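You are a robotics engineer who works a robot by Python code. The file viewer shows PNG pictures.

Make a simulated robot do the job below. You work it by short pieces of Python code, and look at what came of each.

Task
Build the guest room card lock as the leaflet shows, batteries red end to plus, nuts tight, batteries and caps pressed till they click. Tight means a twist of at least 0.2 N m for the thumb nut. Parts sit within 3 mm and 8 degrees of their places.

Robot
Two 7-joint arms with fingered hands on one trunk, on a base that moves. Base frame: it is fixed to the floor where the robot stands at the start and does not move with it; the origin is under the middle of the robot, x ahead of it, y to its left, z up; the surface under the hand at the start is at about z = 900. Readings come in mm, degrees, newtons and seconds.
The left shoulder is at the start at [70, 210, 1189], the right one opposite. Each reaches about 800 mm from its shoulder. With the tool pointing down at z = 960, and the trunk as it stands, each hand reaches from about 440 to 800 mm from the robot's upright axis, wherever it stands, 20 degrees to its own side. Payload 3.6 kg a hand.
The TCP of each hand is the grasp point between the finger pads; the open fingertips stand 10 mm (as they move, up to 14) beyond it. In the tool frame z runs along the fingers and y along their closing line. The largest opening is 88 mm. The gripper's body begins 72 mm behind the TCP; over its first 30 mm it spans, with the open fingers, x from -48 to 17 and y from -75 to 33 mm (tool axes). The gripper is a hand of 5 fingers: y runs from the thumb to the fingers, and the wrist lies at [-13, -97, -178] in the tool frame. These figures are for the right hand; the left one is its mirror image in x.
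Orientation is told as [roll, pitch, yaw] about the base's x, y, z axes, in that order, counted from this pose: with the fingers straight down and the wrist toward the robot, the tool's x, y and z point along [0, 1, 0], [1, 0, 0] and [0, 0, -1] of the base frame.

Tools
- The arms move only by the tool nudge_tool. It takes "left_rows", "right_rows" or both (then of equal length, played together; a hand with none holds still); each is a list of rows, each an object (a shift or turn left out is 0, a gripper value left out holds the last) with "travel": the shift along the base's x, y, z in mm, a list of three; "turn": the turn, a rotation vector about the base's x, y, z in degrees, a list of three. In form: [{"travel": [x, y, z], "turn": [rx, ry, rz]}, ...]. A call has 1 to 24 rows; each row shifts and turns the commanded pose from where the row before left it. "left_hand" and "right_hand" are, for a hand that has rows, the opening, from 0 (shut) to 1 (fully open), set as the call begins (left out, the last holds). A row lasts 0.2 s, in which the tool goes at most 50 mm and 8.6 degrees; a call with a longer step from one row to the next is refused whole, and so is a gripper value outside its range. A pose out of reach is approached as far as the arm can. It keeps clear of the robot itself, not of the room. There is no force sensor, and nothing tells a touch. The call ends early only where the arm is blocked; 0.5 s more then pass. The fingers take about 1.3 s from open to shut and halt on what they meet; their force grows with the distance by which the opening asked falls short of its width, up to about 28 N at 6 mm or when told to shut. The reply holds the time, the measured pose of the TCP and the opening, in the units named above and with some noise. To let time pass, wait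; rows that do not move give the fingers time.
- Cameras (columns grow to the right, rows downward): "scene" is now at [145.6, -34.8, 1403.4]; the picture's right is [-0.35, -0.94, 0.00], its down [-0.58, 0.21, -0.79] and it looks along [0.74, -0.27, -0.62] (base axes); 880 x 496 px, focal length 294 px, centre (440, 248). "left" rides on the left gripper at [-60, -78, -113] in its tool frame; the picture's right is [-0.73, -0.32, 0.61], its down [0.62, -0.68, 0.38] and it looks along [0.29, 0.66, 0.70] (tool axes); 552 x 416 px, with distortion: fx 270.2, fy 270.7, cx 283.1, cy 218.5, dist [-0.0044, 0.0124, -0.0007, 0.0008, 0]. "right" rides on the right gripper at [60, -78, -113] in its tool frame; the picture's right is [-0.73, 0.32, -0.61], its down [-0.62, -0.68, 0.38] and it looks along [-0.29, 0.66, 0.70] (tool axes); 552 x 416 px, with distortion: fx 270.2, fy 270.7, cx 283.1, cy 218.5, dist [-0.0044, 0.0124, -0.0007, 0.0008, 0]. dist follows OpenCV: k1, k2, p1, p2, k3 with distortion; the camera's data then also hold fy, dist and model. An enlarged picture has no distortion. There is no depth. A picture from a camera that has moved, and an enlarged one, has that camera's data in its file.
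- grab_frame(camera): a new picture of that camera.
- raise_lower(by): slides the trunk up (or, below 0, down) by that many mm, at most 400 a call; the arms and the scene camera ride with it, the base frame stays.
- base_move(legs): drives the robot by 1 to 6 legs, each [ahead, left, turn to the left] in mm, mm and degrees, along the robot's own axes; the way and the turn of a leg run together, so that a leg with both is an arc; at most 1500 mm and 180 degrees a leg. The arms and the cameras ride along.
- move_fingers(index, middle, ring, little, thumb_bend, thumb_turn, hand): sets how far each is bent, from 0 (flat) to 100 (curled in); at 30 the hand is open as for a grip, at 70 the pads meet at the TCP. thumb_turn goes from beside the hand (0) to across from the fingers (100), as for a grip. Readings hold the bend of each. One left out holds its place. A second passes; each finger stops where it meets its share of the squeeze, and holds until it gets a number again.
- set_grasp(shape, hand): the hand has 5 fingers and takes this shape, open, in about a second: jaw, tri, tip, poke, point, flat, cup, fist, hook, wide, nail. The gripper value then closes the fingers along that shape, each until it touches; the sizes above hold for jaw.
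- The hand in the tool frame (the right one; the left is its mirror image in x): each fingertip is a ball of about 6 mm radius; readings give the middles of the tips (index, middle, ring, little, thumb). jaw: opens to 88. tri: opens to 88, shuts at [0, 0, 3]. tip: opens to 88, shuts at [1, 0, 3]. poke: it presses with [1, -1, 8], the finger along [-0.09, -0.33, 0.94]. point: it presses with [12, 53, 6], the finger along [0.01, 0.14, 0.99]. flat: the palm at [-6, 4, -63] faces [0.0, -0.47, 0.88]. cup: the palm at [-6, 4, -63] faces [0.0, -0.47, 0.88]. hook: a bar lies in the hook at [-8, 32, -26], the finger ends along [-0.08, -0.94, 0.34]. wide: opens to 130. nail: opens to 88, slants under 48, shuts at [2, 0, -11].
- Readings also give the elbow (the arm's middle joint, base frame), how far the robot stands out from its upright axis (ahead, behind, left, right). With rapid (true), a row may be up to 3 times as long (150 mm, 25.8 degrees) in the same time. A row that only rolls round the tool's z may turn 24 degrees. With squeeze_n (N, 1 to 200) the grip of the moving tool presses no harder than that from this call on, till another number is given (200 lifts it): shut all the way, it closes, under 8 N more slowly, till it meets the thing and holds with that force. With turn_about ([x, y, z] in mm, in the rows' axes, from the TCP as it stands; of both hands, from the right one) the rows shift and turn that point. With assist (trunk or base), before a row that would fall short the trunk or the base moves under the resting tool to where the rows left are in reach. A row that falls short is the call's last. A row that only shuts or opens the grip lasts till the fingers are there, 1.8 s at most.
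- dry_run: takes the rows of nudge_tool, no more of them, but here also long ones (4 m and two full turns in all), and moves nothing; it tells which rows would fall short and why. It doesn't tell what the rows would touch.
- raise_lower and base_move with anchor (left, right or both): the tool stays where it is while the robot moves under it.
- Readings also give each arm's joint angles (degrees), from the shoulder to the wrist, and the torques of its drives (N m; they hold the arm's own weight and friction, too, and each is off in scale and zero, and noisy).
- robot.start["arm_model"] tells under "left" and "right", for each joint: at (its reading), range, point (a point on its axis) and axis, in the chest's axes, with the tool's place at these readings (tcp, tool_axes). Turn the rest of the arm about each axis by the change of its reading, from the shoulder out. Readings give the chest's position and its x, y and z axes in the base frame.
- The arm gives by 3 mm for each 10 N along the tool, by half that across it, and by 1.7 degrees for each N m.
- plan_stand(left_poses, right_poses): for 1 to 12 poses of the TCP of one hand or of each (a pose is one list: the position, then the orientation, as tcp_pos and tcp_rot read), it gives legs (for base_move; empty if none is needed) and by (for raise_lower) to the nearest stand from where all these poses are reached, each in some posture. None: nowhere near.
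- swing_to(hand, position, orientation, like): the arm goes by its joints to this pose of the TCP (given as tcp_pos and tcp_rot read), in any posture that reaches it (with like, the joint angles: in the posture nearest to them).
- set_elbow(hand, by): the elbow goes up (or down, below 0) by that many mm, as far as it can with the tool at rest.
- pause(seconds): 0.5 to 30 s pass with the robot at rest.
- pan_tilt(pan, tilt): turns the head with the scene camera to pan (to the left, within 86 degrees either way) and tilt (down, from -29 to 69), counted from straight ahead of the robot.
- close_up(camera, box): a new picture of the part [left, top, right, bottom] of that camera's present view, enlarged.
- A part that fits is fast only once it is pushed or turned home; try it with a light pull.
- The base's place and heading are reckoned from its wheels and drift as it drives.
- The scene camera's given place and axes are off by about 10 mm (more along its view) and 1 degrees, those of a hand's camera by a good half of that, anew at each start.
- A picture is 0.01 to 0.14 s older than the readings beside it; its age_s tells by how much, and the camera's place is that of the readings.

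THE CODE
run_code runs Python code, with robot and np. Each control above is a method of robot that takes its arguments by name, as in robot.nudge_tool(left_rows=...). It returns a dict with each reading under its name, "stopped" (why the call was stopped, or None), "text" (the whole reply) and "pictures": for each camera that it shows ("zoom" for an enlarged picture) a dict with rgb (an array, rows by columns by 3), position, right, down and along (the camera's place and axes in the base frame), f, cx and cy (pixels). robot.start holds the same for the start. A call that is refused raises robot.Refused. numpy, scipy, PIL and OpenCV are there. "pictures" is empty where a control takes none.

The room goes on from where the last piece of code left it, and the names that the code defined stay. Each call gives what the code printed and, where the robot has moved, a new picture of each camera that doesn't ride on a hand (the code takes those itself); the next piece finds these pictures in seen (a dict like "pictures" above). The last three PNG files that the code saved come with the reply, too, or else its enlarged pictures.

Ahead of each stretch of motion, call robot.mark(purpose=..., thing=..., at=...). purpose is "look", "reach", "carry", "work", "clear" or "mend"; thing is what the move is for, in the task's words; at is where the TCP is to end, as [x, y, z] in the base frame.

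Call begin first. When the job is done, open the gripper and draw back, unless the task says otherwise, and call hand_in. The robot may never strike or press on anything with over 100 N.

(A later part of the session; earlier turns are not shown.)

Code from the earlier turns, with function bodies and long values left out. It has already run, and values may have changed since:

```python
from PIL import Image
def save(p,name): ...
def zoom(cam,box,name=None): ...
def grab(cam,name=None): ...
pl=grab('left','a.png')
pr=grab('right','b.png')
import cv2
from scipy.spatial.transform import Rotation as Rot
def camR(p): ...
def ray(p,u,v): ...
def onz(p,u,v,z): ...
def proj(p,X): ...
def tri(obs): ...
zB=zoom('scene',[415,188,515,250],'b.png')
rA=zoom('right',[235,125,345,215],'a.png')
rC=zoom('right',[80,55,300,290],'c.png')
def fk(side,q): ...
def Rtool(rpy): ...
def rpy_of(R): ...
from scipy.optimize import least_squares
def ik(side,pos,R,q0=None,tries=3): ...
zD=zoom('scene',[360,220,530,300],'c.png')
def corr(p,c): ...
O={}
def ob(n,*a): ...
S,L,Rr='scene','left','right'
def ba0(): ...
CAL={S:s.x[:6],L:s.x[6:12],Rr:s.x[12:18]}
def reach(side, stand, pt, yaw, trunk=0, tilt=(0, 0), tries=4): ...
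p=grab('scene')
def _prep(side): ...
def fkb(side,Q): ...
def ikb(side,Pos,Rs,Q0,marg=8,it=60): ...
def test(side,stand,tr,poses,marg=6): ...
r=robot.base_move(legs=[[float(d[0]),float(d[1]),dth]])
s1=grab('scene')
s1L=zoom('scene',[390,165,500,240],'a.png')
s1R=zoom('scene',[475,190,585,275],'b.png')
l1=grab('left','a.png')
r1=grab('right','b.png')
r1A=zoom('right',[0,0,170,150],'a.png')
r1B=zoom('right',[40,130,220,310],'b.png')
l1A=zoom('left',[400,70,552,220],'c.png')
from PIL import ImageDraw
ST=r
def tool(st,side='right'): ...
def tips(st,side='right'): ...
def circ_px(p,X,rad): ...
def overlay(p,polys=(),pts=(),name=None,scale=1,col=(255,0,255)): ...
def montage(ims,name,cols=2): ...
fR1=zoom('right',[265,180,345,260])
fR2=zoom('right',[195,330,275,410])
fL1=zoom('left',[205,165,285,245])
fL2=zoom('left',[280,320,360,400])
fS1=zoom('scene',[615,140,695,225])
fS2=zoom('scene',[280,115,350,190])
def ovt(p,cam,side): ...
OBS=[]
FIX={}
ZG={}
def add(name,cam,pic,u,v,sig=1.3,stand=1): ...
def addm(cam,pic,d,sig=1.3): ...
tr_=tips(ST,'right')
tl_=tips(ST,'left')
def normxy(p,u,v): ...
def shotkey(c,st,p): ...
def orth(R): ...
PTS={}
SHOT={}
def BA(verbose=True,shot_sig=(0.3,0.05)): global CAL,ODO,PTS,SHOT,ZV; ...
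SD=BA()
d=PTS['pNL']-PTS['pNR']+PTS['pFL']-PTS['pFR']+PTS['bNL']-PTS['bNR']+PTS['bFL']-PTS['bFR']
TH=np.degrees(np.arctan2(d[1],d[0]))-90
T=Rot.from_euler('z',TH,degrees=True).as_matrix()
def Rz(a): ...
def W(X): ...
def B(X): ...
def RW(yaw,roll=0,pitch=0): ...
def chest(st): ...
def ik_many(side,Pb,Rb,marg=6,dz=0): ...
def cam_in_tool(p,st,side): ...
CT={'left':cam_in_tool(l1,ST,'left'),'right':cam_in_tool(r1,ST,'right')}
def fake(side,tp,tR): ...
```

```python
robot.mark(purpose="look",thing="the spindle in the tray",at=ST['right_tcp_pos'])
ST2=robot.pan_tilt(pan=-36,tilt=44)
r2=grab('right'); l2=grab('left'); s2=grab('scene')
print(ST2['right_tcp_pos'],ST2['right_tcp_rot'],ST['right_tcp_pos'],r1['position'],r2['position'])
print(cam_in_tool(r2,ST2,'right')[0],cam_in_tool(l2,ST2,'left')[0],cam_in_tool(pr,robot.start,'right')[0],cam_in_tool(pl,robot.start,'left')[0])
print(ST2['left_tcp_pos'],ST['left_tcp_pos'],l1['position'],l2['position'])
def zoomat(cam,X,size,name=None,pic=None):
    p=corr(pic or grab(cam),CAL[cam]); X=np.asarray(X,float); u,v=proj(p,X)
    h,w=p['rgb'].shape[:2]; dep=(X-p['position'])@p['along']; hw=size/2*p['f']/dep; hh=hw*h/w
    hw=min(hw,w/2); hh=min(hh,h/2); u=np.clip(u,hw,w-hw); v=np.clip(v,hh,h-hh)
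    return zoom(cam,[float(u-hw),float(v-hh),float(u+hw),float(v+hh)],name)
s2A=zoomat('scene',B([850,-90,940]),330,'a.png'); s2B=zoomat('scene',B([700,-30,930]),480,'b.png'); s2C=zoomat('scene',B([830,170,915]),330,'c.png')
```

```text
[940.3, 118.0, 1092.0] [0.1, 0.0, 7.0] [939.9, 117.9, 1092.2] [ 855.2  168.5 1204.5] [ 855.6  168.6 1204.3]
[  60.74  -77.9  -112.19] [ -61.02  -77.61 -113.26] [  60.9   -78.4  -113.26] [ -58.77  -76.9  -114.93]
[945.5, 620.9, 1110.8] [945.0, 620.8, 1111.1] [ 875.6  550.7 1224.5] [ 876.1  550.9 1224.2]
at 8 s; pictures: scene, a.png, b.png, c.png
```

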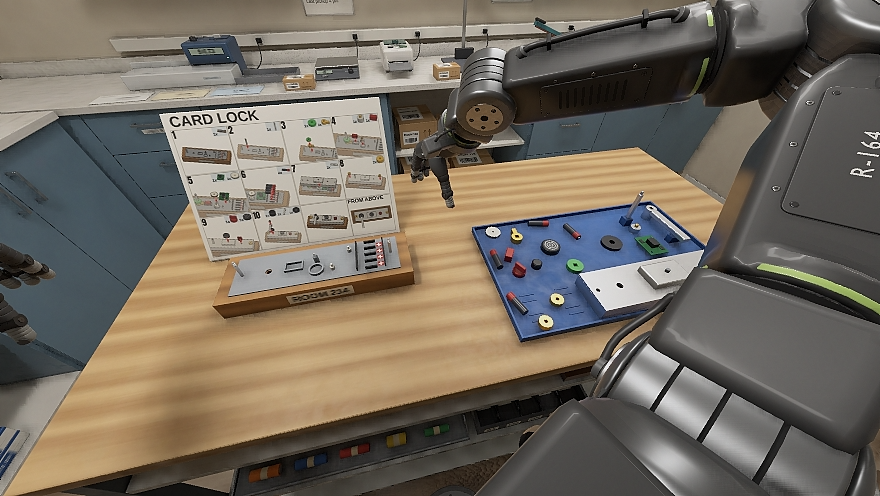

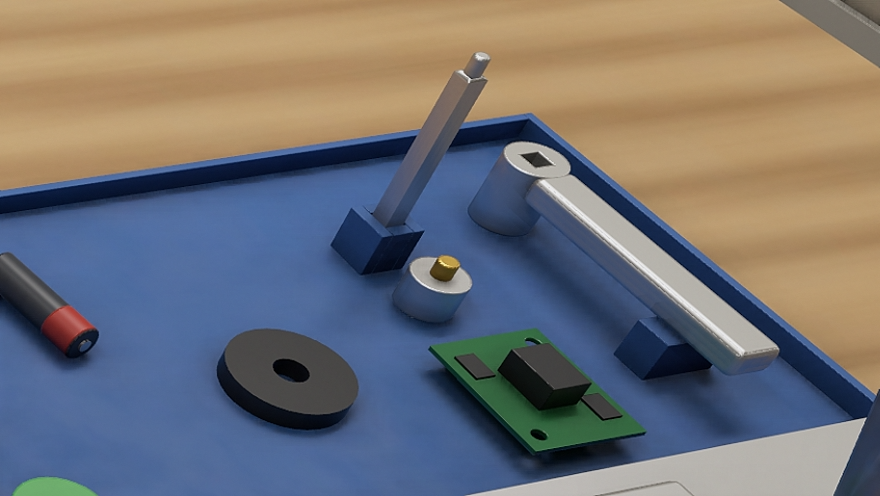

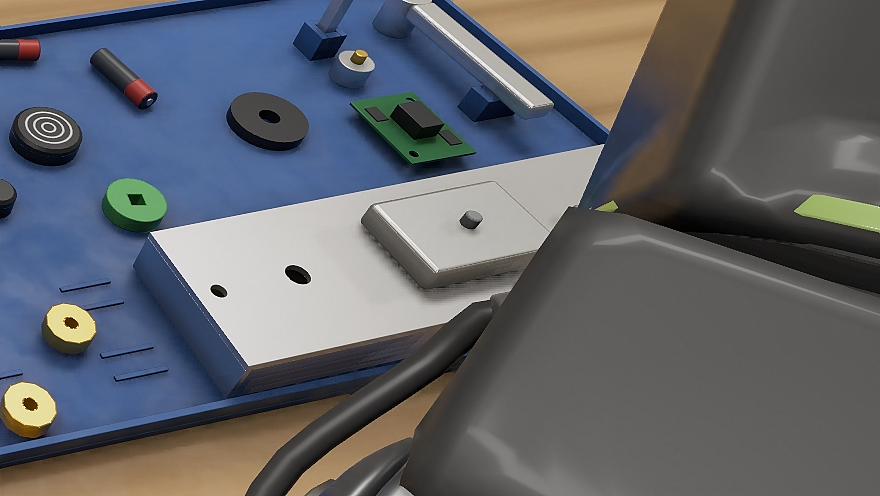

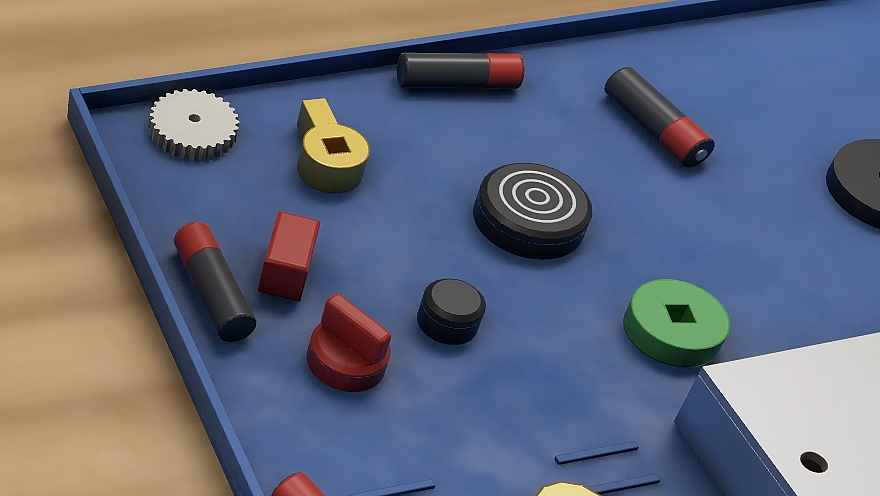

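```python
np.set_printoptions(precision=3,suppress=True,linewidth=150)
for side,(a,b,c) in dict(right=(pr,r1,r2),left=(pl,l1,l2)).items():
    A=cam_in_tool(a,robot.start,side); Bq=cam_in_tool(b,ST,side); C=cam_in_tool(c,ST2,side)
    print(side,np.degrees(Rot.from_matrix(Bq[1]@A[1].T).as_rotvec()),np.degrees(Rot.from_matrix(C[1]@A[1].T).as_rotvec()))
    print(A[1].T)
    print(' world change',np.degrees(Rot.from_matrix(orth(camR(b))@orth(camR(a)).T).as_rotvec()),np.degrees(Rot.from_matrix(orth(camR(c))@orth(camR(b)).T).as_rotvec()))
print(p['position'],s1['position'],np.degrees(Rot.from_matrix(orth(camR(s1))@orth(camR(p)).T).as_rotvec()))
print(ST2['text'])
# is the picture of the own fingers the same? (true mount is rigid)
g=lambda q:cv2.cvtColor(np.asarray(q['rgb']).astype(np.uint8),cv2.COLOR_RGB2GRAY).astype(np.float32)
print(cv2.phaseCorrelate(g(pr)[230:400,330:540],g(r2)[230:400,330:540]),cv2.phaseCorrelate(g(pl)[200:300,60:220],g(l2)[200:300,60:220]))
np.set_printoptions(precision=2,suppress=True,linewidth=150)
```

```text
right [0.065 0.023 0.024] [ 0.089  0.017 -0.075]
[[-0.727  0.323 -0.607]
 [-0.623 -0.681  0.384]
 [-0.289  0.657  0.696]]
 world change [ 0.125 -0.027  7.076] [-0.009  0.023 -0.001]
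left [ 0.119 -0.056  0.001] [ 0.145 -0.06  -0.   ]
[[-0.725 -0.321  0.609]
 [ 0.624 -0.68   0.384]
 [ 0.291  0.659  0.694]]
 world change [-0.057  0.016  6.9  ] [-0.007  0.025  0.001]
[ 140.2   -0.6 1384.2] [ 559.9  390.5 1384.2] [ 0.008 -0.023  7.019]
clock: 7.9
left_tcp_pos: [945.5, 620.9, 1110.8]
left_tcp_rot: [0.0, 0.1, 7.0]
left_gripper_width: 87.6
left_shape: jaw
left_bend: [30.0, 30.0, 30.0, 30.0, 30.0, 97.0]
left_fingertips: [[-4.8, 48.7, 2.0], [8.8, 50.2, 3.0], [23.3, 50.2, -0.2], [35.3, 47.7, -15.9], [-0.6, -50.2, 0.9]]
left_joint angles: [103.0, 50.4, -87.8, 109.3, 70.0, -79.8, 60.4]
left_joint torques: [11.48, -3.0, 4.44, -0.42, -0.31, 0.27, 0.21]
left_elbow: [650.2, 833.5, 1240.7]
right_tcp_pos: [940.3, 118.0, 1092.0]
right_tcp_rot: [0.1, 0.0, 7.0]
right_gripper_width: 87.7
right_shape: jaw
right_bend: [30.0, 30.0, 30.0, 30.0, 30.0, 97.0]
right_fingertips: [[4.9, 49.3, 1.4], [-9.3, 50.1, 3.2], [-23.1, 50.0, -0.3], [-36.0, 47.9, -16.5], [-0.7, -49.6, 0.6]]
right_joint angles: [-14.8, 119.7, 15.6, 120.7, 86.1, -46.8, 49.8]
right_joint torques: [10.71, 10.41, 6.9, -2.06, -0.33, 0.44, 0.04]
right_elbow: [614.4, -78.9, 1333.8]
trunk travel left (down, up): [-725.0, 215.0]
robot x, y, heading: [424.2, 373.6, 7.0]
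stands out: [614.0, 267.0, 493.0, 552.0]
chest position: [423.1, 374.1, 1189.2]
chest axes: [[0.9925, 0.1221, -0.0025], [-0.1221, 0.9925, 0.0004], [0.0025, -0.0001, 1.0]]
head pan, tilt: [-36.0, 44.0]
((-0.20607835076994263, 0.06743279425907645), 0.7144862143591107) ((0.1519526197377985, 0.0776808896451513), 0.750408512353897)
at 8 s; pictures: none, as the robot has not moved
```

```python
s2D=zoomat('scene',B([873,620,950]),420,'a.png')
addm(S,s2A,dict(spin=(481,57),pinion=(446,261),rose=(290,370),pcbh2=(538,435),leverh=(536,159)))
add('leverh',S,zB,577,177,1.3,0)
addm(S,s2B,dict(cFL=(150,234),cNL=(248,368),ch1=(219,291),ch2=(298,274),nut1=(70,323),nut2=(29,404),peg1=(474,215)))
add('peg1',S,zD,415,185,1.5,0); add('peg1',Rr,rC,314,182,1.5,0)
addm(S,s2C,dict(gear=(194,118),cam=(335,145),reader=(537,196),green=(680,313),cap=(454,296),cFL=(703,367),trayFL=(70,89),ch1=(814,462)))
SD=BA(shot_sig=(0.6,0.06))
for n in 'spin pinion rose leverh gear cam green peg1 ch1 ch2 ch3 hole studL studR'.split(): print(n,W(PTS[n]),SD[n])
def pc(p,cam=None,st=1):
    # picture with calibrated pose
    if cam is None:
        cam='scene' if p['rgb'].shape[1]>600 else p['_cam']
    return corr(p,CAL[cam]+SHOT.get(shotkey(cam,st,p),0))
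q=pc(s2D); overlay(s2D,pts=[proj(q,X) for X in PTS.values()],name='a.png')
```

```text
[[ 7.76  2.47 10.69 -0.78  0.66  0.81]
 [ 0.64  4.14  4.94 -0.35  0.46 -0.01]
 [ 8.49 -4.21 -2.39  0.8  -0.21 -0.38]]
sd [[1.47 1.37 0.78 0.14 0.13 0.07]
 [0.81 0.82 1.17 0.17 0.13 0.1 ]
 [0.86 0.83 1.11 0.15 0.17 0.09]]
odo [4.31 3.07 0.06] z {'cover': 936.29, 'frame': 954.07, 'nut': 920.4, 'pcb': 915.39, 'pin': 962.99, 'plate': 948.35, 'stud': 985.64, 'table': 902.83, 'wood': 944.96}
rms 0.4713770856804276 big []
shots max [0.3  0.33 0.23 0.03 0.03 0.01]
spin [ 883.31 -101.84 1001.59] [1.86 2.08 1.54]
pinion [ 853.47 -103.45  928.17] [1.83 2.08 1.78]
rose [825.41 -22.42 914.03] [1.65 1.78 1.69]
leverh [ 893.07 -172.17  935.69] [2.04 2.4  1.94]
gear [921.44 232.62 913.73] [1.83 1.09 1.63]
cam [886.72 187.5  920.28] [1.68 1.19 1.57]
green [778.97  99.9  916.42] [1.38 1.42 1.51]
peg1 [698.09 -33.51 958.36] [1.42 1.88 1.57]
ch1 [697.36 108.71 936.29] [1.17 1.42 1.36]
ch2 [697.66  61.84 936.29] [1.26 1.55 1.36]
ch3 [ 697.21 -175.26  936.29] [1.74 2.26 1.36]
hole [873.51 714.99 948.34] [1.12 0.45 1.04]
studL [873.69 762.02 985.64] [1.18 0.47 1.01]
studR [873.98 478.26 985.63] [0.97 0.48 1.  ]
at 8 s; pictures: a.png
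```

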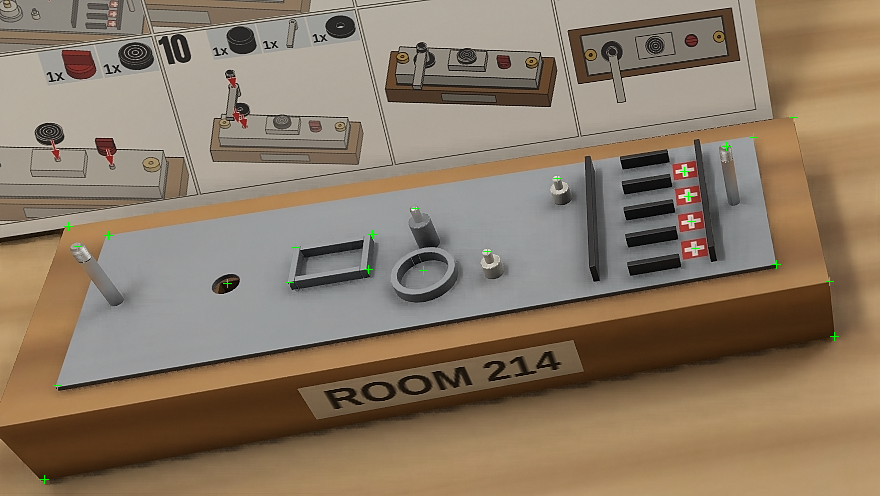

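```python
ST=ST2
CT={'left':(np.array([-60,-77.7,-113.3]),CT['left'][1]),'right':(np.array([60.3,-77.9,-113.]),CT['right'][1])}
maskL=np.array([(0,165),(175,133),(205,138),(282,195),(250,240),(265,270),(345,345),(340,392),(230,340),(145,300),(100,340),(50,416),(0,416)],np.float32)
feat=B(np.array([[873,715,948],[873,715,1040],[873,762,948],[873,762,1010],[846,500,948],[901,500,975],[873,478,1000],[855,624,948],[790,715,1020]],float))
cands=[]
for u in range(660,841,30):
 for v in range(900,1081,30):
  for zt in (990,1020,1060):
   for yaw in (-90,-75,-60,-45,-30):
    for pit in (0,-20):
     tp=B([u,v,zt]); tR=T@Rz(yaw)@Rtool([0,pit,0]); q=fake('left',tp,tR)
     c=(feat-q['position'])@camR(q)
     if c[:,2].min()<50: continue
     px=c[:,:2]/c[:,2:]*270+[283,218]
     if px[:,0].min()<15 or px[:,0].max()>537 or px[:,1].min()<15 or px[:,1].max()>400: continue
     if max(cv2.pointPolygonTest(maskL,(float(a),float(b)),True) for a,b in px)>-5: continue
     cands.append((u,v,zt,yaw,pit,tp,tR,W(q['position'])))
print(len(cands))
e,Q=ik_many('left',[c[5] for c in cands],[c[6] for c in cands],marg=8)
out=[]
for c,ee in zip(cands,e):
    if ee<0.5:
        d=np.array([873,715,960])-c[7]; out.append((round(np.degrees(np.arctan2(d[1],d[0]))),round(np.degrees(np.arctan2(-d[2],np.hypot(*d[:2])))),round(np.linalg.norm(d)),c[:5],c[7].round().tolist()))
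out.sort(key=lambda o:o[0])
for o in out[:30]: print(o)
```

```text
251
(-54, 29, 356, (810, 930, 1060, -45, -20), [693.0, 968.0, 1135.0])
(-53, 26, 393, (780, 960, 1060, -45, -20), [663.0, 998.0, 1135.0])
(-52, 22, 470, (720, 1020, 1060, -45, -20), [603.0, 1058.0, 1135.0])
(-52, 24, 431, (750, 990, 1060, -45, -20), [633.0, 1028.0, 1135.0])
(-52, 23, 347, (780, 900, 1020, -60, -20), [676.0, 967.0, 1095.0])
(-52, 29, 364, (780, 900, 1060, -60, -20), [676.0, 967.0, 1135.0])
(-51, 15, 417, (720, 960, 990, -60, -20), [616.0, 1027.0, 1065.0])
(-51, 16, 377, (750, 930, 990, -60, -20), [646.0, 997.0, 1065.0])
(-51, 20, 386, (750, 930, 1020, -60, -20), [646.0, 997.0, 1095.0])
(-51, 31, 336, (810, 900, 1060, -45, -20), [693.0, 938.0, 1135.0])
(-50, 25, 410, (750, 960, 1060, -45, -20), [633.0, 998.0, 1135.0])
(-50, 28, 372, (780, 930, 1060, -45, -20), [663.0, 968.0, 1135.0])
(-49, 16, 475, (690, 1020, 1020, -45, -20), [573.0, 1058.0, 1095.0])
(-49, 21, 488, (690, 1020, 1060, -45, -20), [573.0, 1058.0, 1135.0])
(-49, 23, 449, (720, 990, 1060, -45, -20), [603.0, 1028.0, 1135.0])
(-48, 15, 516, (660, 1050, 1020, -45, -20), [543.0, 1088.0, 1095.0])
(-48, 19, 528, (660, 1050, 1060, -45, -20), [543.0, 1088.0, 1135.0])
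(-47, 30, 353, (780, 900, 1060, -45, -20), [663.0, 938.0, 1135.0])
(-46, 16, 495, (660, 1020, 1020, -45, -20), [543.0, 1058.0, 1095.0])
(-46, 20, 507, (660, 1020, 1060, -45, -20), [543.0, 1058.0, 1135.0])
(-46, 17, 454, (690, 990, 1020, -45, -20), [573.0, 1028.0, 1095.0])
(-46, 22, 468, (690, 990, 1060, -45, -20), [573.0, 1028.0, 1135.0])
(-46, 19, 414, (720, 960, 1020, -45, -20), [603.0, 998.0, 1095.0])
(-46, 24, 429, (720, 960, 1060, -45, -20), [603.0, 998.0, 1135.0])
(-46, 21, 374, (750, 930, 1020, -45, -20), [633.0, 968.0, 1095.0])
(-46, 27, 390, (750, 930, 1060, -45, -20), [633.0, 968.0, 1135.0])
(-43, 13, 467, (660, 990, 990, -45, -20), [543.0, 1028.0, 1065.0])
(-43, 17, 475, (660, 990, 1020, -45, -20), [543.0, 1028.0, 1095.0])
(-43, 21, 487, (660, 990, 1060, -45, -20), [543.0, 1028.0, 1135.0])
(-43, 14, 426, (690, 960, 990, -45, -20), [573.0, 998.0, 1065.0])
at 8 s; pictures: none, as the robot has not moved
```

```python
from scipy.spatial.transform import Slerp
CMD={s_:list(tool(ST,s_)) for s_ in ('left','right')}
LOG=[]
def path(side,wps,vmax=42,wmax=7.5,n=None,blend=25,ease=True):
    """wps: list of (pos_base, R_base or None). returns poses sampled along a smoothed path"""
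    P=[CMD[side][0]]; Rs=[CMD[side][1]]
    for p_,R_ in wps: P.append(np.array(p_,float)); Rs.append(Rs[-1] if R_ is None else R_)
    P=np.array(P); RR=Rot.from_matrix(np.array(Rs))
    seg=np.array([max(np.linalg.norm(P[i+1]-P[i])/vmax,np.degrees((RR[i+1]*RR[i].inv()).magnitude())/wmax,1e-6) for i in range(len(P)-1)])
    cs=np.r_[0,np.cumsum(seg)]; tot=cs[-1]
    if n is None: n=max(1,int(np.ceil(tot+(1.5 if (ease and tot>2) else 0)-1e-6)))
    wv=np.ones(n)
    if ease and n>=4: wv[0]=0.5; wv[-1]=0.35; wv[-2]=0.75
    s_=np.cumsum(wv)/wv.sum()*tot; s_[-1]=tot
    Pp=np.stack([np.interp(s_,cs,P[:,k]) for k in range(3)],1); Rp=Slerp(cs,RR)(np.clip(s_,0,tot)).as_matrix()
    return Pp,Rp
def mkrows(side,Pp,Rp):
    rows=[]; p0,R0_=CMD[side]
    for p_,R_ in zip(Pp,Rp):
        rows.append({"travel":np.round(p_-p0,3).tolist(),"turn":np.round(np.degrees(Rot.from_matrix(R_@R0_.T).as_rotvec()),3).tolist()}); p0,R0_=p_,R_
    return rows
def status(side='right'):
    p_,R_=tool(ST,side); e=W(p_-CMD[side][0]); er=W(np.degrees(Rot.from_matrix(R_@CMD[side][1].T).as_rotvec()))
    print(side,'t',ST['clock'],'W',W(p_),'rpy',rpy_of(T.T@R_),'err',e,er,'w',ST[side+'_gripper_width'],'q',ST[side+'_joint angles'],'stopped',ST['stopped'])
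def send(rows_by,dry=False,**kw):
    global ST
    a={s_+'_rows':r_ for s_,r_ in rows_by.items()}
    if dry: r_=robot.dry_run(**a); print(r_['text']); return r_
    r_=robot.nudge_tool(**a,**kw); ST=r_
    for s_,rows in rows_by.items():
        for w_ in rows:
            CMD[s_][0]=CMD[s_][0]+np.array(w_.get('travel',[0,0,0])); CMD[s_][1]=Rot.from_rotvec(np.radians(w_.get('turn',[0,0,0]))).as_matrix()@CMD[s_][1]
        LOG.append((s_,CMD[s_][0].copy(),CMD[s_][1].copy(),r_))
    if r_['stopped'] or 'short' in r_['text']: print('!!',r_['stopped'],r_['text'])
    return r_
def go(wps,side='right',hand=None,dry=False,hold=0,quiet=False,sq=None,**kw):
    """wps in work frame: (u,v,z[,yaw or R])"""
    ww=[(B(w_[:3]),(None if len(w_)<4 else (w_[3] if isinstance(w_[3],np.ndarray) else RW(w_[3])))) for w_ in wps]
    rows=mkrows(side,*path(side,ww,**kw))+[{"travel":[0,0,0]}]*hold
    ex={}
    if hand is not None: ex[side+'_hand']=float(hand)
    if sq is not None: ex['squeeze_n']=sq
    if dry:
        print(len(rows),'rows'); return send({side:rows[:24]},dry=True)
    for k in range(0,len(rows),24):
        r_=send({side:rows[k:k+24]},**(ex if k==0 else {}))
        if r_['stopped']: break
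    if not quiet: status(side)
    return r_
def cw(side='right'): return W(CMD[side][0])
LP=(B([742,942,1018]),T@Rz(-58)@Rtool([0,-20,0]))
pR=path('right',[(B([883.3,-101.8,1045]),RW(0))],n=15); pL=path('left',[LP],n=15)
rowsR=mkrows('right',*pR); rowsL=mkrows('left',*pL)
_=send({'left':rowsL,'right':rowsR},dry=True)
```

```text
every row is in reach
left fingertips at the last pose, as now bent (base frame): [[991.0, 636.0, 1033.0], [1005.0, 639.0, 1033.0], [1019.0, 643.0, 1035.0], [1029.0, 654.0, 1050.0], [972.0, 728.0, 1000.0]]
right fingertips at the last pose, as now bent (base frame): [[861.0, -366.0, 1043.0], [858.0, -380.0, 1042.0], [854.0, -393.0, 1045.0], [849.0, -405.0, 1061.0], [765.0, -342.0, 1044.0]]
at 8 s; pictures: scene
```

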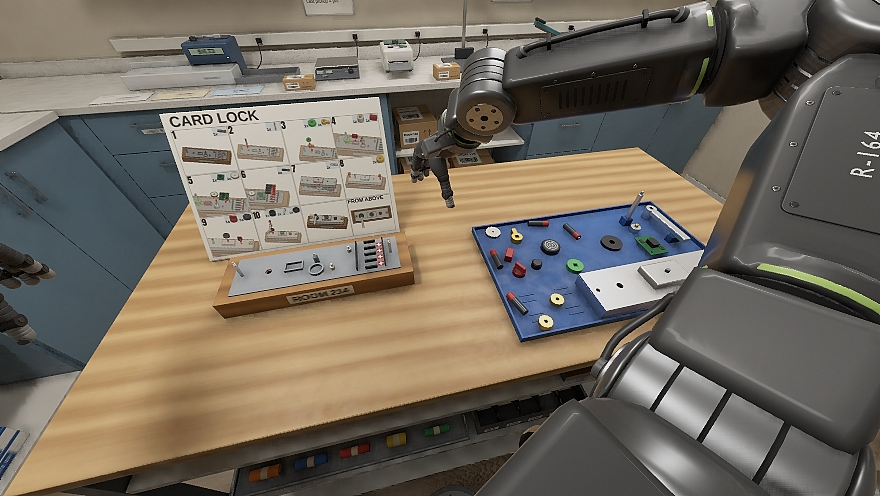

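```python
robot.mark(purpose="reach",thing="the spindle",at=B([883.3,-101.8,980]).tolist())
ST=robot.set_grasp(shape="tip",hand="right"); print(ST['right_fingertips'],ST['right_gripper_width'],ST['right_bend'])
r=send({'left':rowsL,'right':rowsR},right_hand=0.4)
status('right'); status('left'); print(ST['right_fingertips'],ST['right_bend'],ST['chest position'])
_grab=grab; _zoom=zoom
def grab(cam,name=None):
    p=_grab(cam,name); p['_cam']=cam; p['_st']=ST; return p
def zoom(cam,box,name=None):
    p=_zoom(cam,box,name); p['_cam']=cam; p['_st']=ST; return p
r3=grab('right','a.png'); l3=grab('left','b.png')
print(cam_in_tool(r3,ST,'right')[0],cam_in_tool(l3,ST,'left')[0])
```

```text
[[1.1, 49.5, 2.1], [-6.6, -1.8, -37.1], [-21.2, -6.0, -40.7], [-30.9, -8.6, -47.1], [-0.7, -49.6, 0.6]] 88.1 [30.0, 92.0, 91.0, 92.0, 30.0, 97.0]
right t 13.2 W [ 882.26 -103.5  1045.6 ] rpy [-0.3  0.3  0.2] err [-1.04 -1.71  0.6 ] [-0.3  0.3  0.2] w 35.5 q [52.0, 106.4, -64.4, 57.1, 121.7, -52.9, -29.9] stopped None
left t 13.2 W [ 741.45  942.34 1018.6 ] rpy [ -0.1 -20.  -57.8] err [-0.55  0.34  0.61] [-0.05  0.08  0.16] w 87.6 q [77.7, 47.3, -73.4, 59.3, 134.2, -75.6, -77.9] stopped None
[[-0.4, 24.7, 2.6], [-6.4, -2.2, -39.2], [-21.0, -5.9, -45.5], [-31.2, -6.6, -52.1], [-0.7, -23.3, 1.5]] [54.0, 93.0, 95.0, 96.0, 55.0, 100.0] [424.1, 373.0, 1189.1]
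[  61.38  -77.   -112.02] [ -59.9   -76.39 -113.9 ]
at 13 s; pictures: scene, a.png, b.png
```

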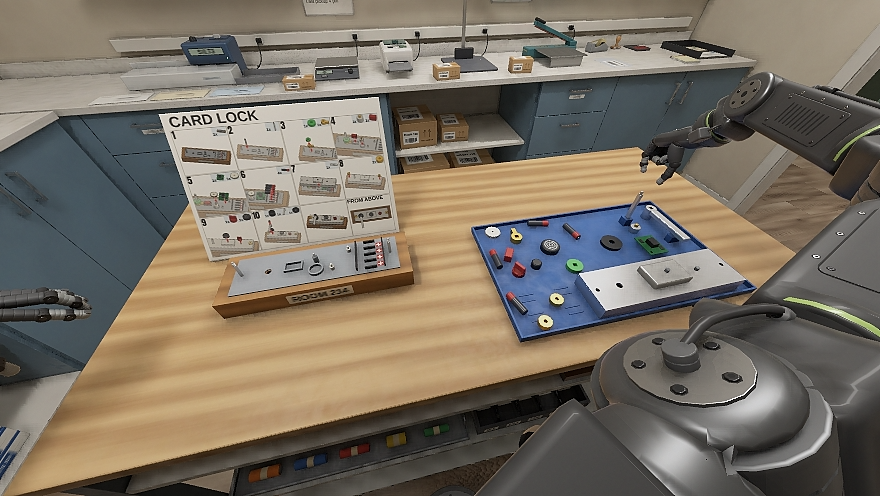

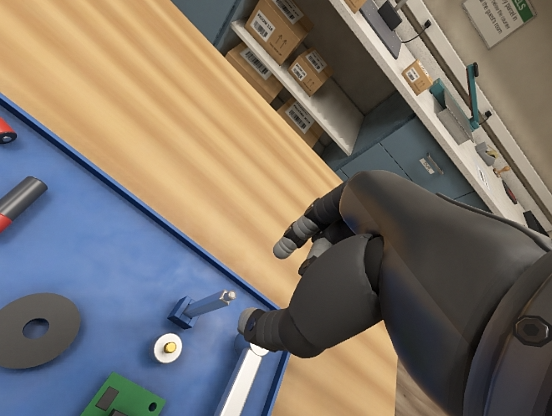

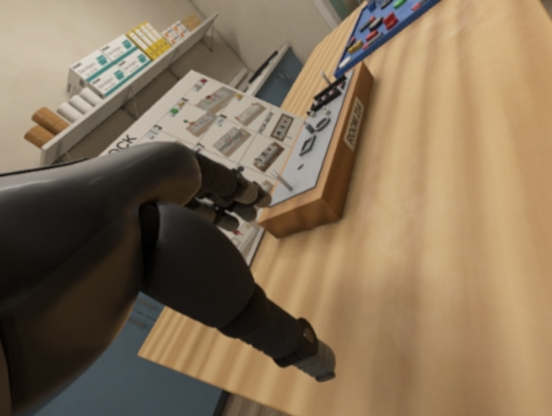

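```python
def zx(cam,X,size,name=None):
    return zoomat(cam,B(X),size,name)
r3A=zoom('right',[130,265,290,385]); r3B=zoom('right',[220,225,340,345]); r3C=zoom('right',[0,270,200,416])
l3A=zoom('left',[255,125,355,240]); l3B=zoom('left',[290,55,390,145])
s3A=zoom('scene',[600,140,720,245])
def ovp(p,names=None,tip=None,scale=1):
    q=pc(p); pol=[circ_px(q,X,6) for X in tips(p['_st'],tip)[[0,4]]] if tip else []
    ns=[n for n in (names or PTS) if (PTS[n]-q['position'])@q['along']>30]
    return overlay(p,pol,[proj(q,PTS[n]) for n in ns],scale=scale)
montage([overlay(r3A),overlay(r3B),overlay(r3C),ovp(r3B,tip='right')],'a.png')
montage([overlay(l3A),overlay(l3B),ovp(l3A),ovp(l3B)],'b.png')
ovp(s3A,tip='right').save('c.png')
```

```text
at 13 s; pictures: a.png, b.png, c.png
```

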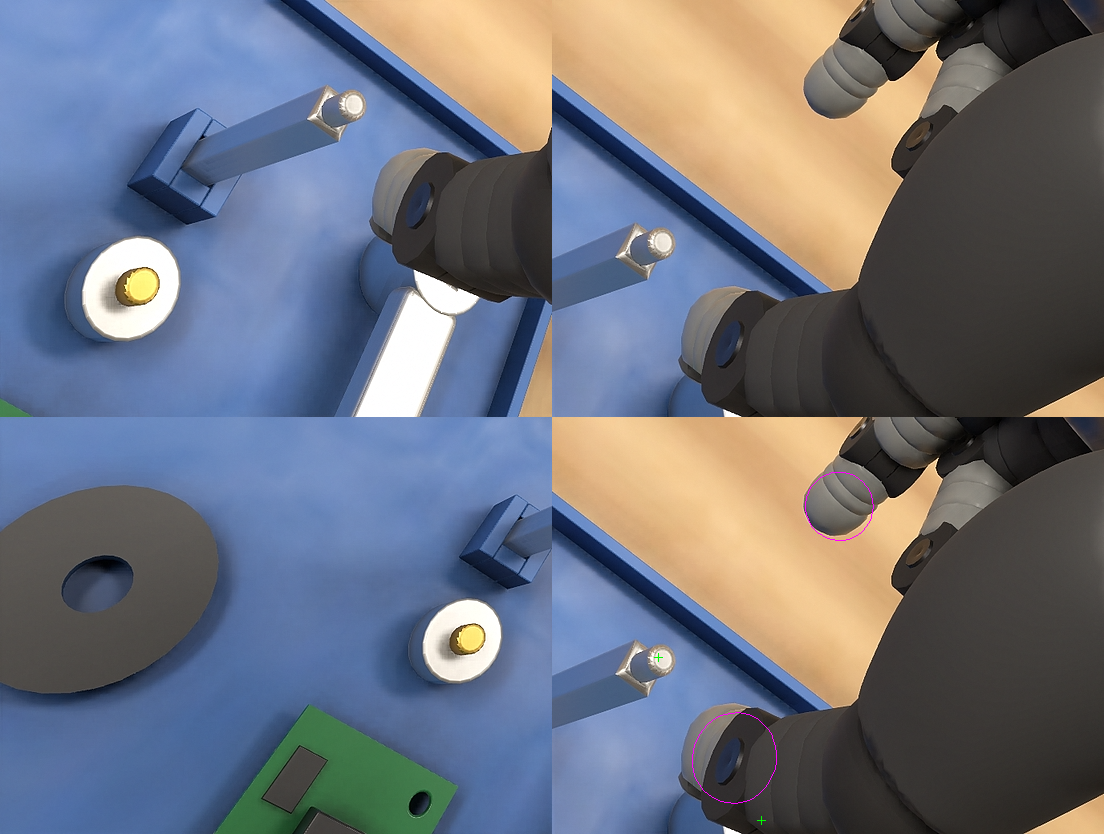

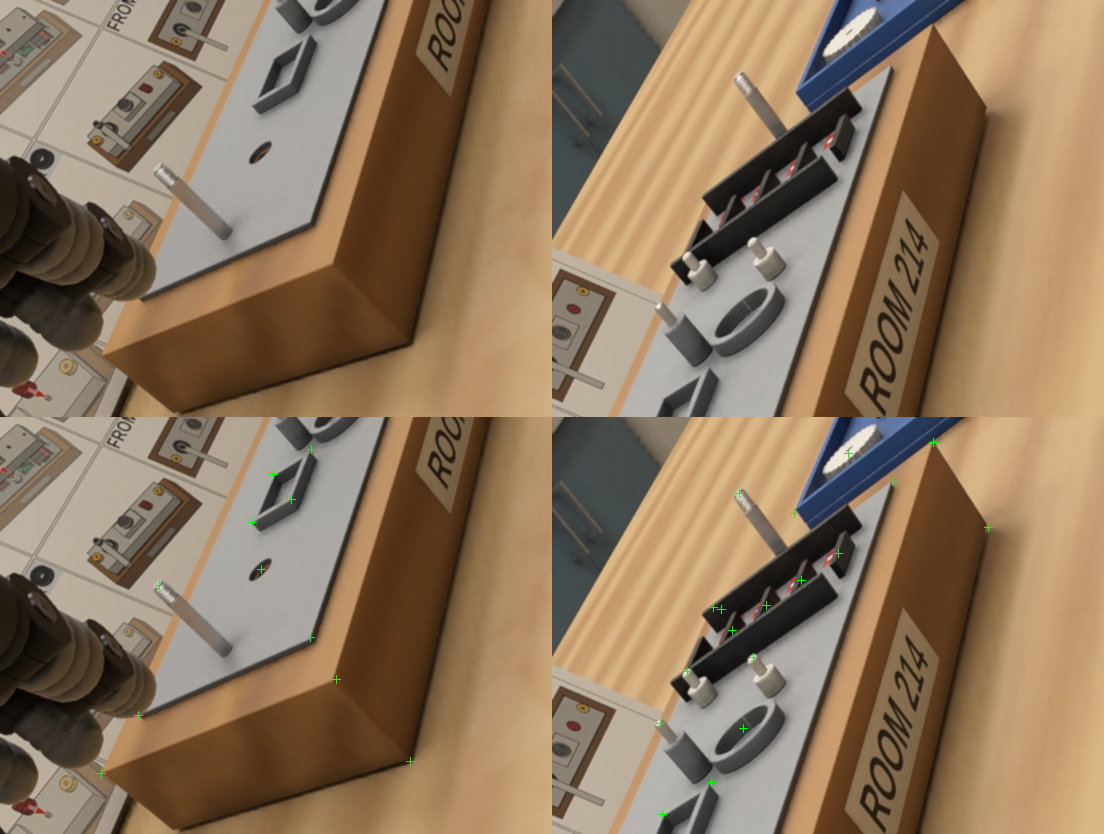

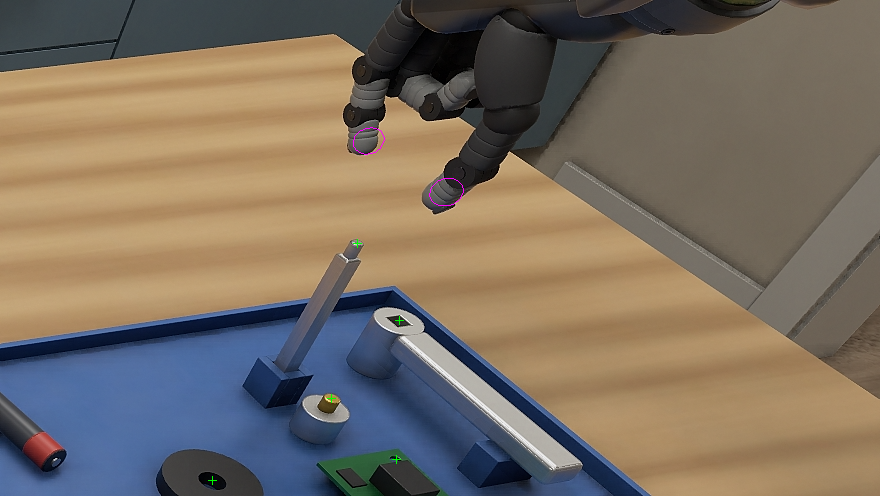

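```python
addm(Rr,r3A,dict(spin=(352,104),pinion=(142,285),spc1=(329,85),spc2=(306,117),spc3=(337,143)))
addm(Rr,r3C,dict(rose=(97.5,167),pcbh1=(420,386),pcbFL=(310,286),pcbFR=(458,368)))
addm(S,s2A,dict(pcbFL=(430,346),pcbFR=(536,328),pcbNL=(533,453),pcbNR=(644,431),spc1=(455,71),spc2=(472,80),spc3=(487,78)))
for n in 'pcbFL pcbFR pcbNL pcbNR'.split(): ZG[n]='pcb'
for n in 'spc1 spc2 spc3'.split(): ZG[n]='spc'
for n,(u,v) in dict(pcbFL=(191,219),pcbFR=(263,321),pcbNL=(91,274),pcbNR=(174,385)).items(): add(n,Rr,rA,u,v,1.3,0)
for n,(u,v) in dict(pcbFL=(347,340),pcbFR=(481,337)).items(): add(n,S,zB,u,v,1.3,0)
addm(L,l3A,dict(studL=(159,170),hole=(260,153),pNL=(310,222),bNL=(333,264),bNLb=(412,343),bFL=(103,354),frFL=(253,107),frNR=(311,35)))
addm(L,l3B,dict(studR=(187,76),pNR=(339,67),bNR=(382,27),bNRb=(434,107),pin1=(201,240),pin2=(136,255),gpost=(108,306),ring=(193,312),gear=(297,34),trayFL=(243,94)))
addm(S,s3A,dict(spin=(357,243),pinion=(331,399),leverh=(399,321),rose=(212,481)))
t3=tips(ST); FIX['Ri3']=(t3[0],0.6); FIX['Rt3']=(t3[4],0.6)
add('Ri3',Rr,r3B,285,85,3); add('Rt3',Rr,r3B,173,331,7); add('Ri3',S,s3A,363,142,1.5); add('Rt3',S,s3A,438,196,2.5)
SD=BA(shot_sig=(0.8,0.08))
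for n in 'spin spc1 spc2 spc3 pinion rose leverh gear cam green Ri3 Rt3 hole studL studR pcbFL pcbFR pcbNL pcbNR pcbh1 pcbh2'.split(): print(n,W(PTS[n]),SD[n])
print(W(t3[[0,4]]))
for k,v in SHOT.items(): print(k[:5],v)
```

```text
[[ 7.77  1.46  9.77 -0.87  0.72  0.81]
 [ 0.82  3.75  4.2  -0.41  0.45 -0.  ]
 [ 8.71 -4.31 -3.19  0.69 -0.19 -0.41]]
sd [[1.22 1.23 0.77 0.11 0.1  0.06]
 [0.73 0.79 0.91 0.11 0.1  0.08]
 [0.79 0.73 0.94 0.13 0.14 0.08]]
odo [3.71 2.31 0.1 ] z {'cover': 936.87, 'frame': 953.49, 'nut': 920.94, 'pcb': 915.94, 'pin': 962.86, 'plate': 947.94, 'spc': 995.09, 'stud': 985.41, 'table': 903.15, 'wood': 944.69}
rms 0.54329271022674 big []
shots max [0.5  0.51 0.7  0.04 0.07 0.03]
spin [ 882.44 -102.8  1002.32] [0.65 0.85 0.81]
spc1 [886.07 -99.03 995.07] [0.68 0.88 0.93]
spc2 [878.13 -98.45 995.11] [0.68 0.87 0.93]
spc3 [ 877.68 -106.3   995.09] [0.67 0.89 0.93]
pinion [ 852.02 -104.58  929.02] [0.69 0.87 0.89]
rose [824.46 -23.62 914.57] [0.66 0.8  0.82]
leverh [ 891.73 -173.12  936.49] [0.9  1.26 1.06]
gear [920.62 231.7  913.97] [0.81 0.61 0.82]
cam [885.96 186.58 920.56] [0.9  0.64 0.87]
green [778.1   98.96 916.9 ] [0.71 0.73 0.82]
Ri3 [ 907.06 -103.73 1042.84] [0.49 0.52 0.51]
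Rt3 [ 858.99 -103.86 1043.8 ] [0.51 0.59 0.59]
hole [873.63 714.86 947.94] [0.67 0.37 0.63]
studL [873.69 761.98 985.4 ] [0.71 0.39 0.63]
studR [873.97 477.98 985.42] [0.63 0.39 0.63]
pcbFL [823.41 -81.1  915.96] [0.69 0.84 0.84]
pcbFR [ 822.71 -127.06  915.93] [0.72 0.9  0.84]
pcbNL [766.71 -79.77 915.92] [0.73 0.92 0.84]
pcbNR [ 766.88 -125.77  915.93] [0.75 0.97 0.84]
pcbh1 [ 815.94 -119.84  915.95] [0.73 0.89 0.84]
pcbh2 [774.13 -87.27 915.95] [0.72 0.9  0.84]
[[ 906.95 -103.83 1042.87]
 [ 858.95 -104.3  1044.23]]
('scene', 0, np.float64(145.6), np.float64(-34.8), np.float64(1403.4)) [ 0.04 -0.03 -0.33  0.01  0.    0.  ]
('right', 0, np.float64(406.9), np.float64(-257.4), np.float64(1204.5)) [ 0.18 -0.51 -0.39  0.04 -0.02  0.01]
('left', 0, np.float64(473.3), np.float64(121.2), np.float64(1225.4)) [ 0.29 -0.22  0.07  0.01  0.02  0.  ]
('scene', 1, np.float64(559.9), np.float64(390.5), np.float64(1384.2)) [-0.5   0.11  0.7  -0.02 -0.07  0.01]
('right', 1, np.float64(855.2), np.float64(168.5), np.float64(1204.5)) [-0.01  0.04  0.69 -0.01  0.01 -0.03]
('left', 1, np.float64(875.6), np.float64(550.7), np.float64(1224.5)) [-0.43  0.42  0.29 -0.03 -0.    0.01]
('scene', 1, np.float64(555.4), np.float64(335.0), np.float64(1393.4)) [ 0.36  0.01 -0.08 -0.01  0.04 -0.  ]
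('right', 1, np.float64(757.7), np.float64(-276.9), np.float64(1157.7)) [ 0.12  0.25 -0.31 -0.01 -0.    0.  ]
('left', 1, np.float64(899.3), np.float64(774.0), np.float64(1099.6)) [ 0.17 -0.01 -0.29 -0.01 -0.   -0.01]
('scene', 1, np.float64(554.8), np.float64(334.1), np.float64(1393.3)) [ 0.21 -0.06 -0.19  0.01  0.03 -0.  ]
at 13 s; pictures: none, as the robot has not moved
```

```python
from scipy.ndimage import map_coordinates, gaussian_filter
def pw(p):
    """calibrated picture with pose expressed in the work frame"""
    if p.get('_W'): return p
    q=pc(p); q['position']=W(q['position']); 
    for k in ('right','down','along'): q[k]=W(q[k])
    q['_W']=True; return q
def seg(a,b,n=14,trim=0.12):
    t=np.linspace(trim,1-trim,n)[:,None]; return np.array(a,float)*(1-t)+np.array(b,float)*t
def arc(c,rad,a0=0,a1=360,n=40,R=None):
    t=np.radians(np.linspace(a0,a1,n)); X=np.c_[rad*np.cos(t),rad*np.sin(t),0*t]
    return np.array(c,float)+(X if R is None else X@R.T)
def azim(c,o): return np.degrees(np.arctan2(o[1]-c[1],o[0]-c[0]))
def cyl(c,rad,h,o,top=True,bot=True,sides=True):
    """c: centre of top face"""
    c=np.array(c,float); a=azim(c,o); da=np.degrees(np.arccos(min(1,rad/np.hypot(*(o-c)[:2])))); out=[]
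    if top: out.append(arc(c,rad))
    if bot: out.append(arc(c-[0,0,h],rad,a-da,a+da,20))
    if sides:
        for s_ in (-1,1):
            e=c+rad*np.array([np.cos(np.radians(a+s_*da)),np.sin(np.radians(a+s_*da)),0]); out.append(seg(e,e-[0,0,h],8))
    return out
def rect(c,a,b,yaw,n=10,R=None,trim=0.12):
    R=Rz(yaw) if R is None else R; P=[np.array(c,float)+R@[sx*a/2,sy*b/2,0] for sx,sy in ((1,1),(-1,1),(-1,-1),(1,-1))]
    return [seg(P[i],P[(i+1)%4],n,trim) for i in range(4)]
def efit(pics,model,x0,sig,rng=(7,4,2.5,2),name=None,scale=1,blur=0.8,minmag=2.0,cols=2):
    pics=[pw(p) for p in pics]; x=np.array(x0,float); x0=np.array(x0,float); sig=np.array(sig,float); fr=sig>0
    ims=[gaussian_filter(np.asarray(p['rgb']).astype(float),(blur,blur,0)) for p in pics]
    for R_ in rng:
        data=[]
        for k,(p,im) in enumerate(zip(pics,ims)):
            cs=model(x,p['position'],k); U=[np.atleast_2d(proj(p,c)) for c in cs]
            Tn=np.concatenate([np.gradient(u,axis=0) for u in U]); U=np.concatenate(U); N=Tn[:,::-1]*[1,-1]; N/=np.linalg.norm(N,axis=1)[:,None]+1e-9
            d=np.arange(-R_-0.5,R_+0.51,0.25); SPt=U[:,None]+d[None,:,None]*N[:,None]
            prof=np.stack([map_coordinates(im[...,c],[SPt[...,1],SPt[...,0]],order=1,mode='nearest') for c in range(3)],-1)
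            gm=np.linalg.norm(prof[:,4:]-prof[:,:-4],axis=-1); dd=d[2:-2]
            j=(gm*np.exp(-0.5*(dd/R_)**2)).argmax(1); mag=gm[range(len(j)),j]
            h,w=im.shape[:2]; ok=(mag>minmag)&(j>0)&(j<len(dd)-1)&(U[:,0]>2)&(U[:,0]<w-3)&(U[:,1]>2)&(U[:,1]<h-3)
            data.append((U+dd[j][:,None]*N,N,ok))
        def f(y):
            xx=x.copy(); xx[fr]=y; r_=[]
            for k,(p,(Tg,N,ok)) in enumerate(zip(pics,data)):
                U=np.atleast_2d(proj(p,np.concatenate(model(xx,p['position'],k)))); r_.append((((U-Tg)*N).sum(1))[ok])
            return np.r_[np.concatenate(r_),(y-x0[fr])/sig[fr]]
        s_=least_squares(f,x[fr],loss='cauchy',f_scale=max(0.7,R_/3)); x[fr]=s_.x
    if name:
        out=[]
        for k,(p,(Tg,N,ok)) in enumerate(zip(pics,data)):
            out.append(overlay(p,[proj(p,c) for c in model(x,p['position'],k)],scale=scale))
        montage(out,name,cols=min(cols,len(out)))
    print('fit',x,'med res',np.median(np.abs(s_.fun)).round(2),'n',len(s_.fun)); return x
r3D=zoom('right',[165,275,245,335]); s3B=zoom('scene',[612,185,660,230])
def m_sp(x,o,k):
    u,v,zt,yaw,a,tx,ty=x; R=Rot.from_euler('xy',[tx,ty],degrees=True).as_matrix()@Rz(yaw); c=np.array([u,v,zt])
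    P=[c+R@[sx*a/2,sy*a/2,0] for sx,sy in ((1,1),(-1,1),(-1,-1))]
    return [seg(p_,p_+R@[0,0,-70],24,0.05) for p_ in P]+[seg(P[0],P[1],6,.2),seg(P[1],P[2],6,.2)]
xs=efit([r3D,s3B],m_sp,[882,-102.7,995,-3,8,0,0],[2,2,2,5,0.5,1,1],name='a.png')
```

```text
fit [ 881.86 -102.48  995.63   -0.79    8.     -0.86   -1.04] med res 0.22 n 173
at 13 s; pictures: a.png
```

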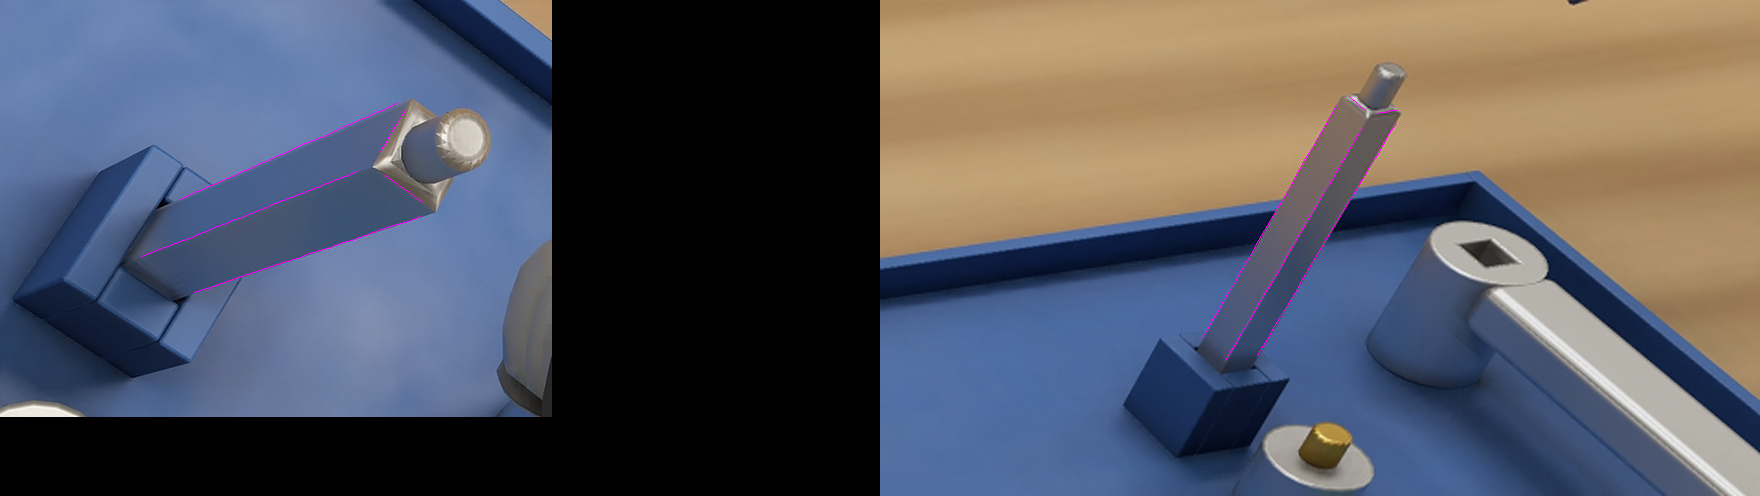

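```python
def err(side='right'): return W(tool(ST,side)[0]-CMD[side][0])
def goa(wps,side='right',k=1.0,**kw):
    e=err(side)*k; return go([tuple(np.array(w_[:3],float)-e)+tuple(w_[3:]) for w_ in wps],side=side,**kw)
goa([(881.6,-102.8,986,-0.8)],hand=0.25,vmax=20)
print(ST['right_fingertips'][0],ST['right_fingertips'][4],W(tips(ST)[[0,4]]))
r4=zoom('right',[215,215,335,325]); s4=zoom('scene',[612,175,670,225]); print(cam_in_tool(r4,ST,'right')[0])
xs=efit([r4,s4],m_sp,xs,[1,1,1,2,0.01,1,1],name='a.png')
```

```text
right t 14.9 W [ 881.76 -100.52  985.4 ] rpy [-0.2  0.5 -0.7] err [-0.88  0.57  0.  ] [-0.19  0.5   0.11] w 21.5 q [54.4, 104.8, -76.9, 58.9, 128.0, -43.4, -32.4] stopped None
[0.0, 17.3, 2.7] [0.7, -18.0, 2.7] [[ 899.03 -100.74  982.55]
 [ 863.75  -99.61  982.85]]
[  60.39  -78.27 -113.43]
fit [ 884.04 -104.11  994.28    0.72    8.12   -0.78   -0.77] med res 0.22 n 170
at 15 s; pictures: scene, a.png
```

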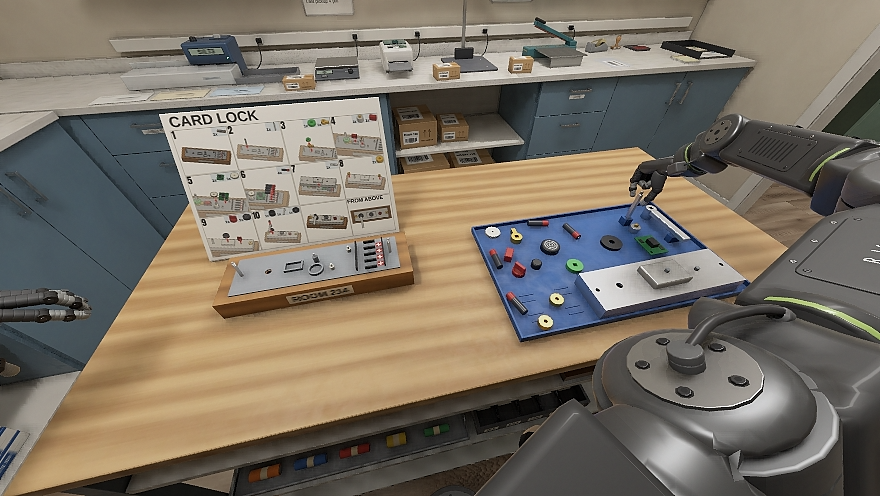

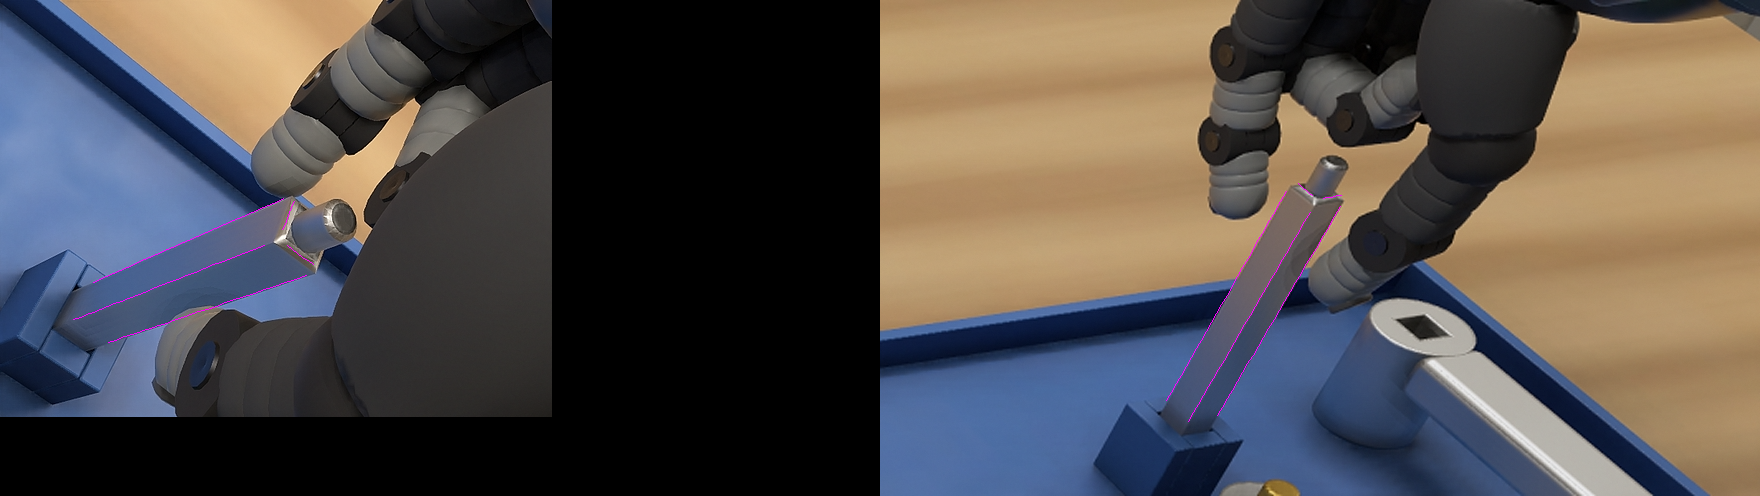

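```python
x1=efit([r4],m_sp,[881.9,-102.5,995.3,-0.8,8,-0.8,-1],[2,2,0,2,0,1,1])
x2=efit([r3D],m_sp,[881.9,-102.5,995.3,-0.8,8,-0.8,-1],[2,2,0,2,0,1,1])
x3=efit([s4],m_sp,[881.9,-102.5,995.3,-0.8,8,-0.8,-1],[2,2,0,2,0,1,1])
x4=efit([s3B],m_sp,[881.9,-102.5,995.3,-0.8,8,-0.8,-1],[2,2,0,2,0,1,1])
print(s4['position'],s3B['position'],s4['along']-s3B['along'],ST['chest position'])
montage([ovp(r4,['spin'],tip='right'),ovp(s4,['spin'],tip='right')],'a.png')
```

```text
fit [ 882.44 -102.81  995.3     0.32    8.     -0.73   -0.72] med res 0.13 n 86
fit [ 881.91 -102.58  995.3    -0.83    8.     -0.69   -0.89] med res 0.18 n 88
fit [ 882.93 -102.59  995.3     0.97    8.     -0.74   -0.68] med res 0.11 n 88
fit [ 883.28 -104.01  995.3    -0.32    8.     -0.74   -0.65] med res 0.21 n 88
[ 554.8  334.2 1393.2] [ 554.8  334.1 1393.3] [0. 0. 0.] [424.2, 373.0, 1189.1]
at 15 s; pictures: a.png
```

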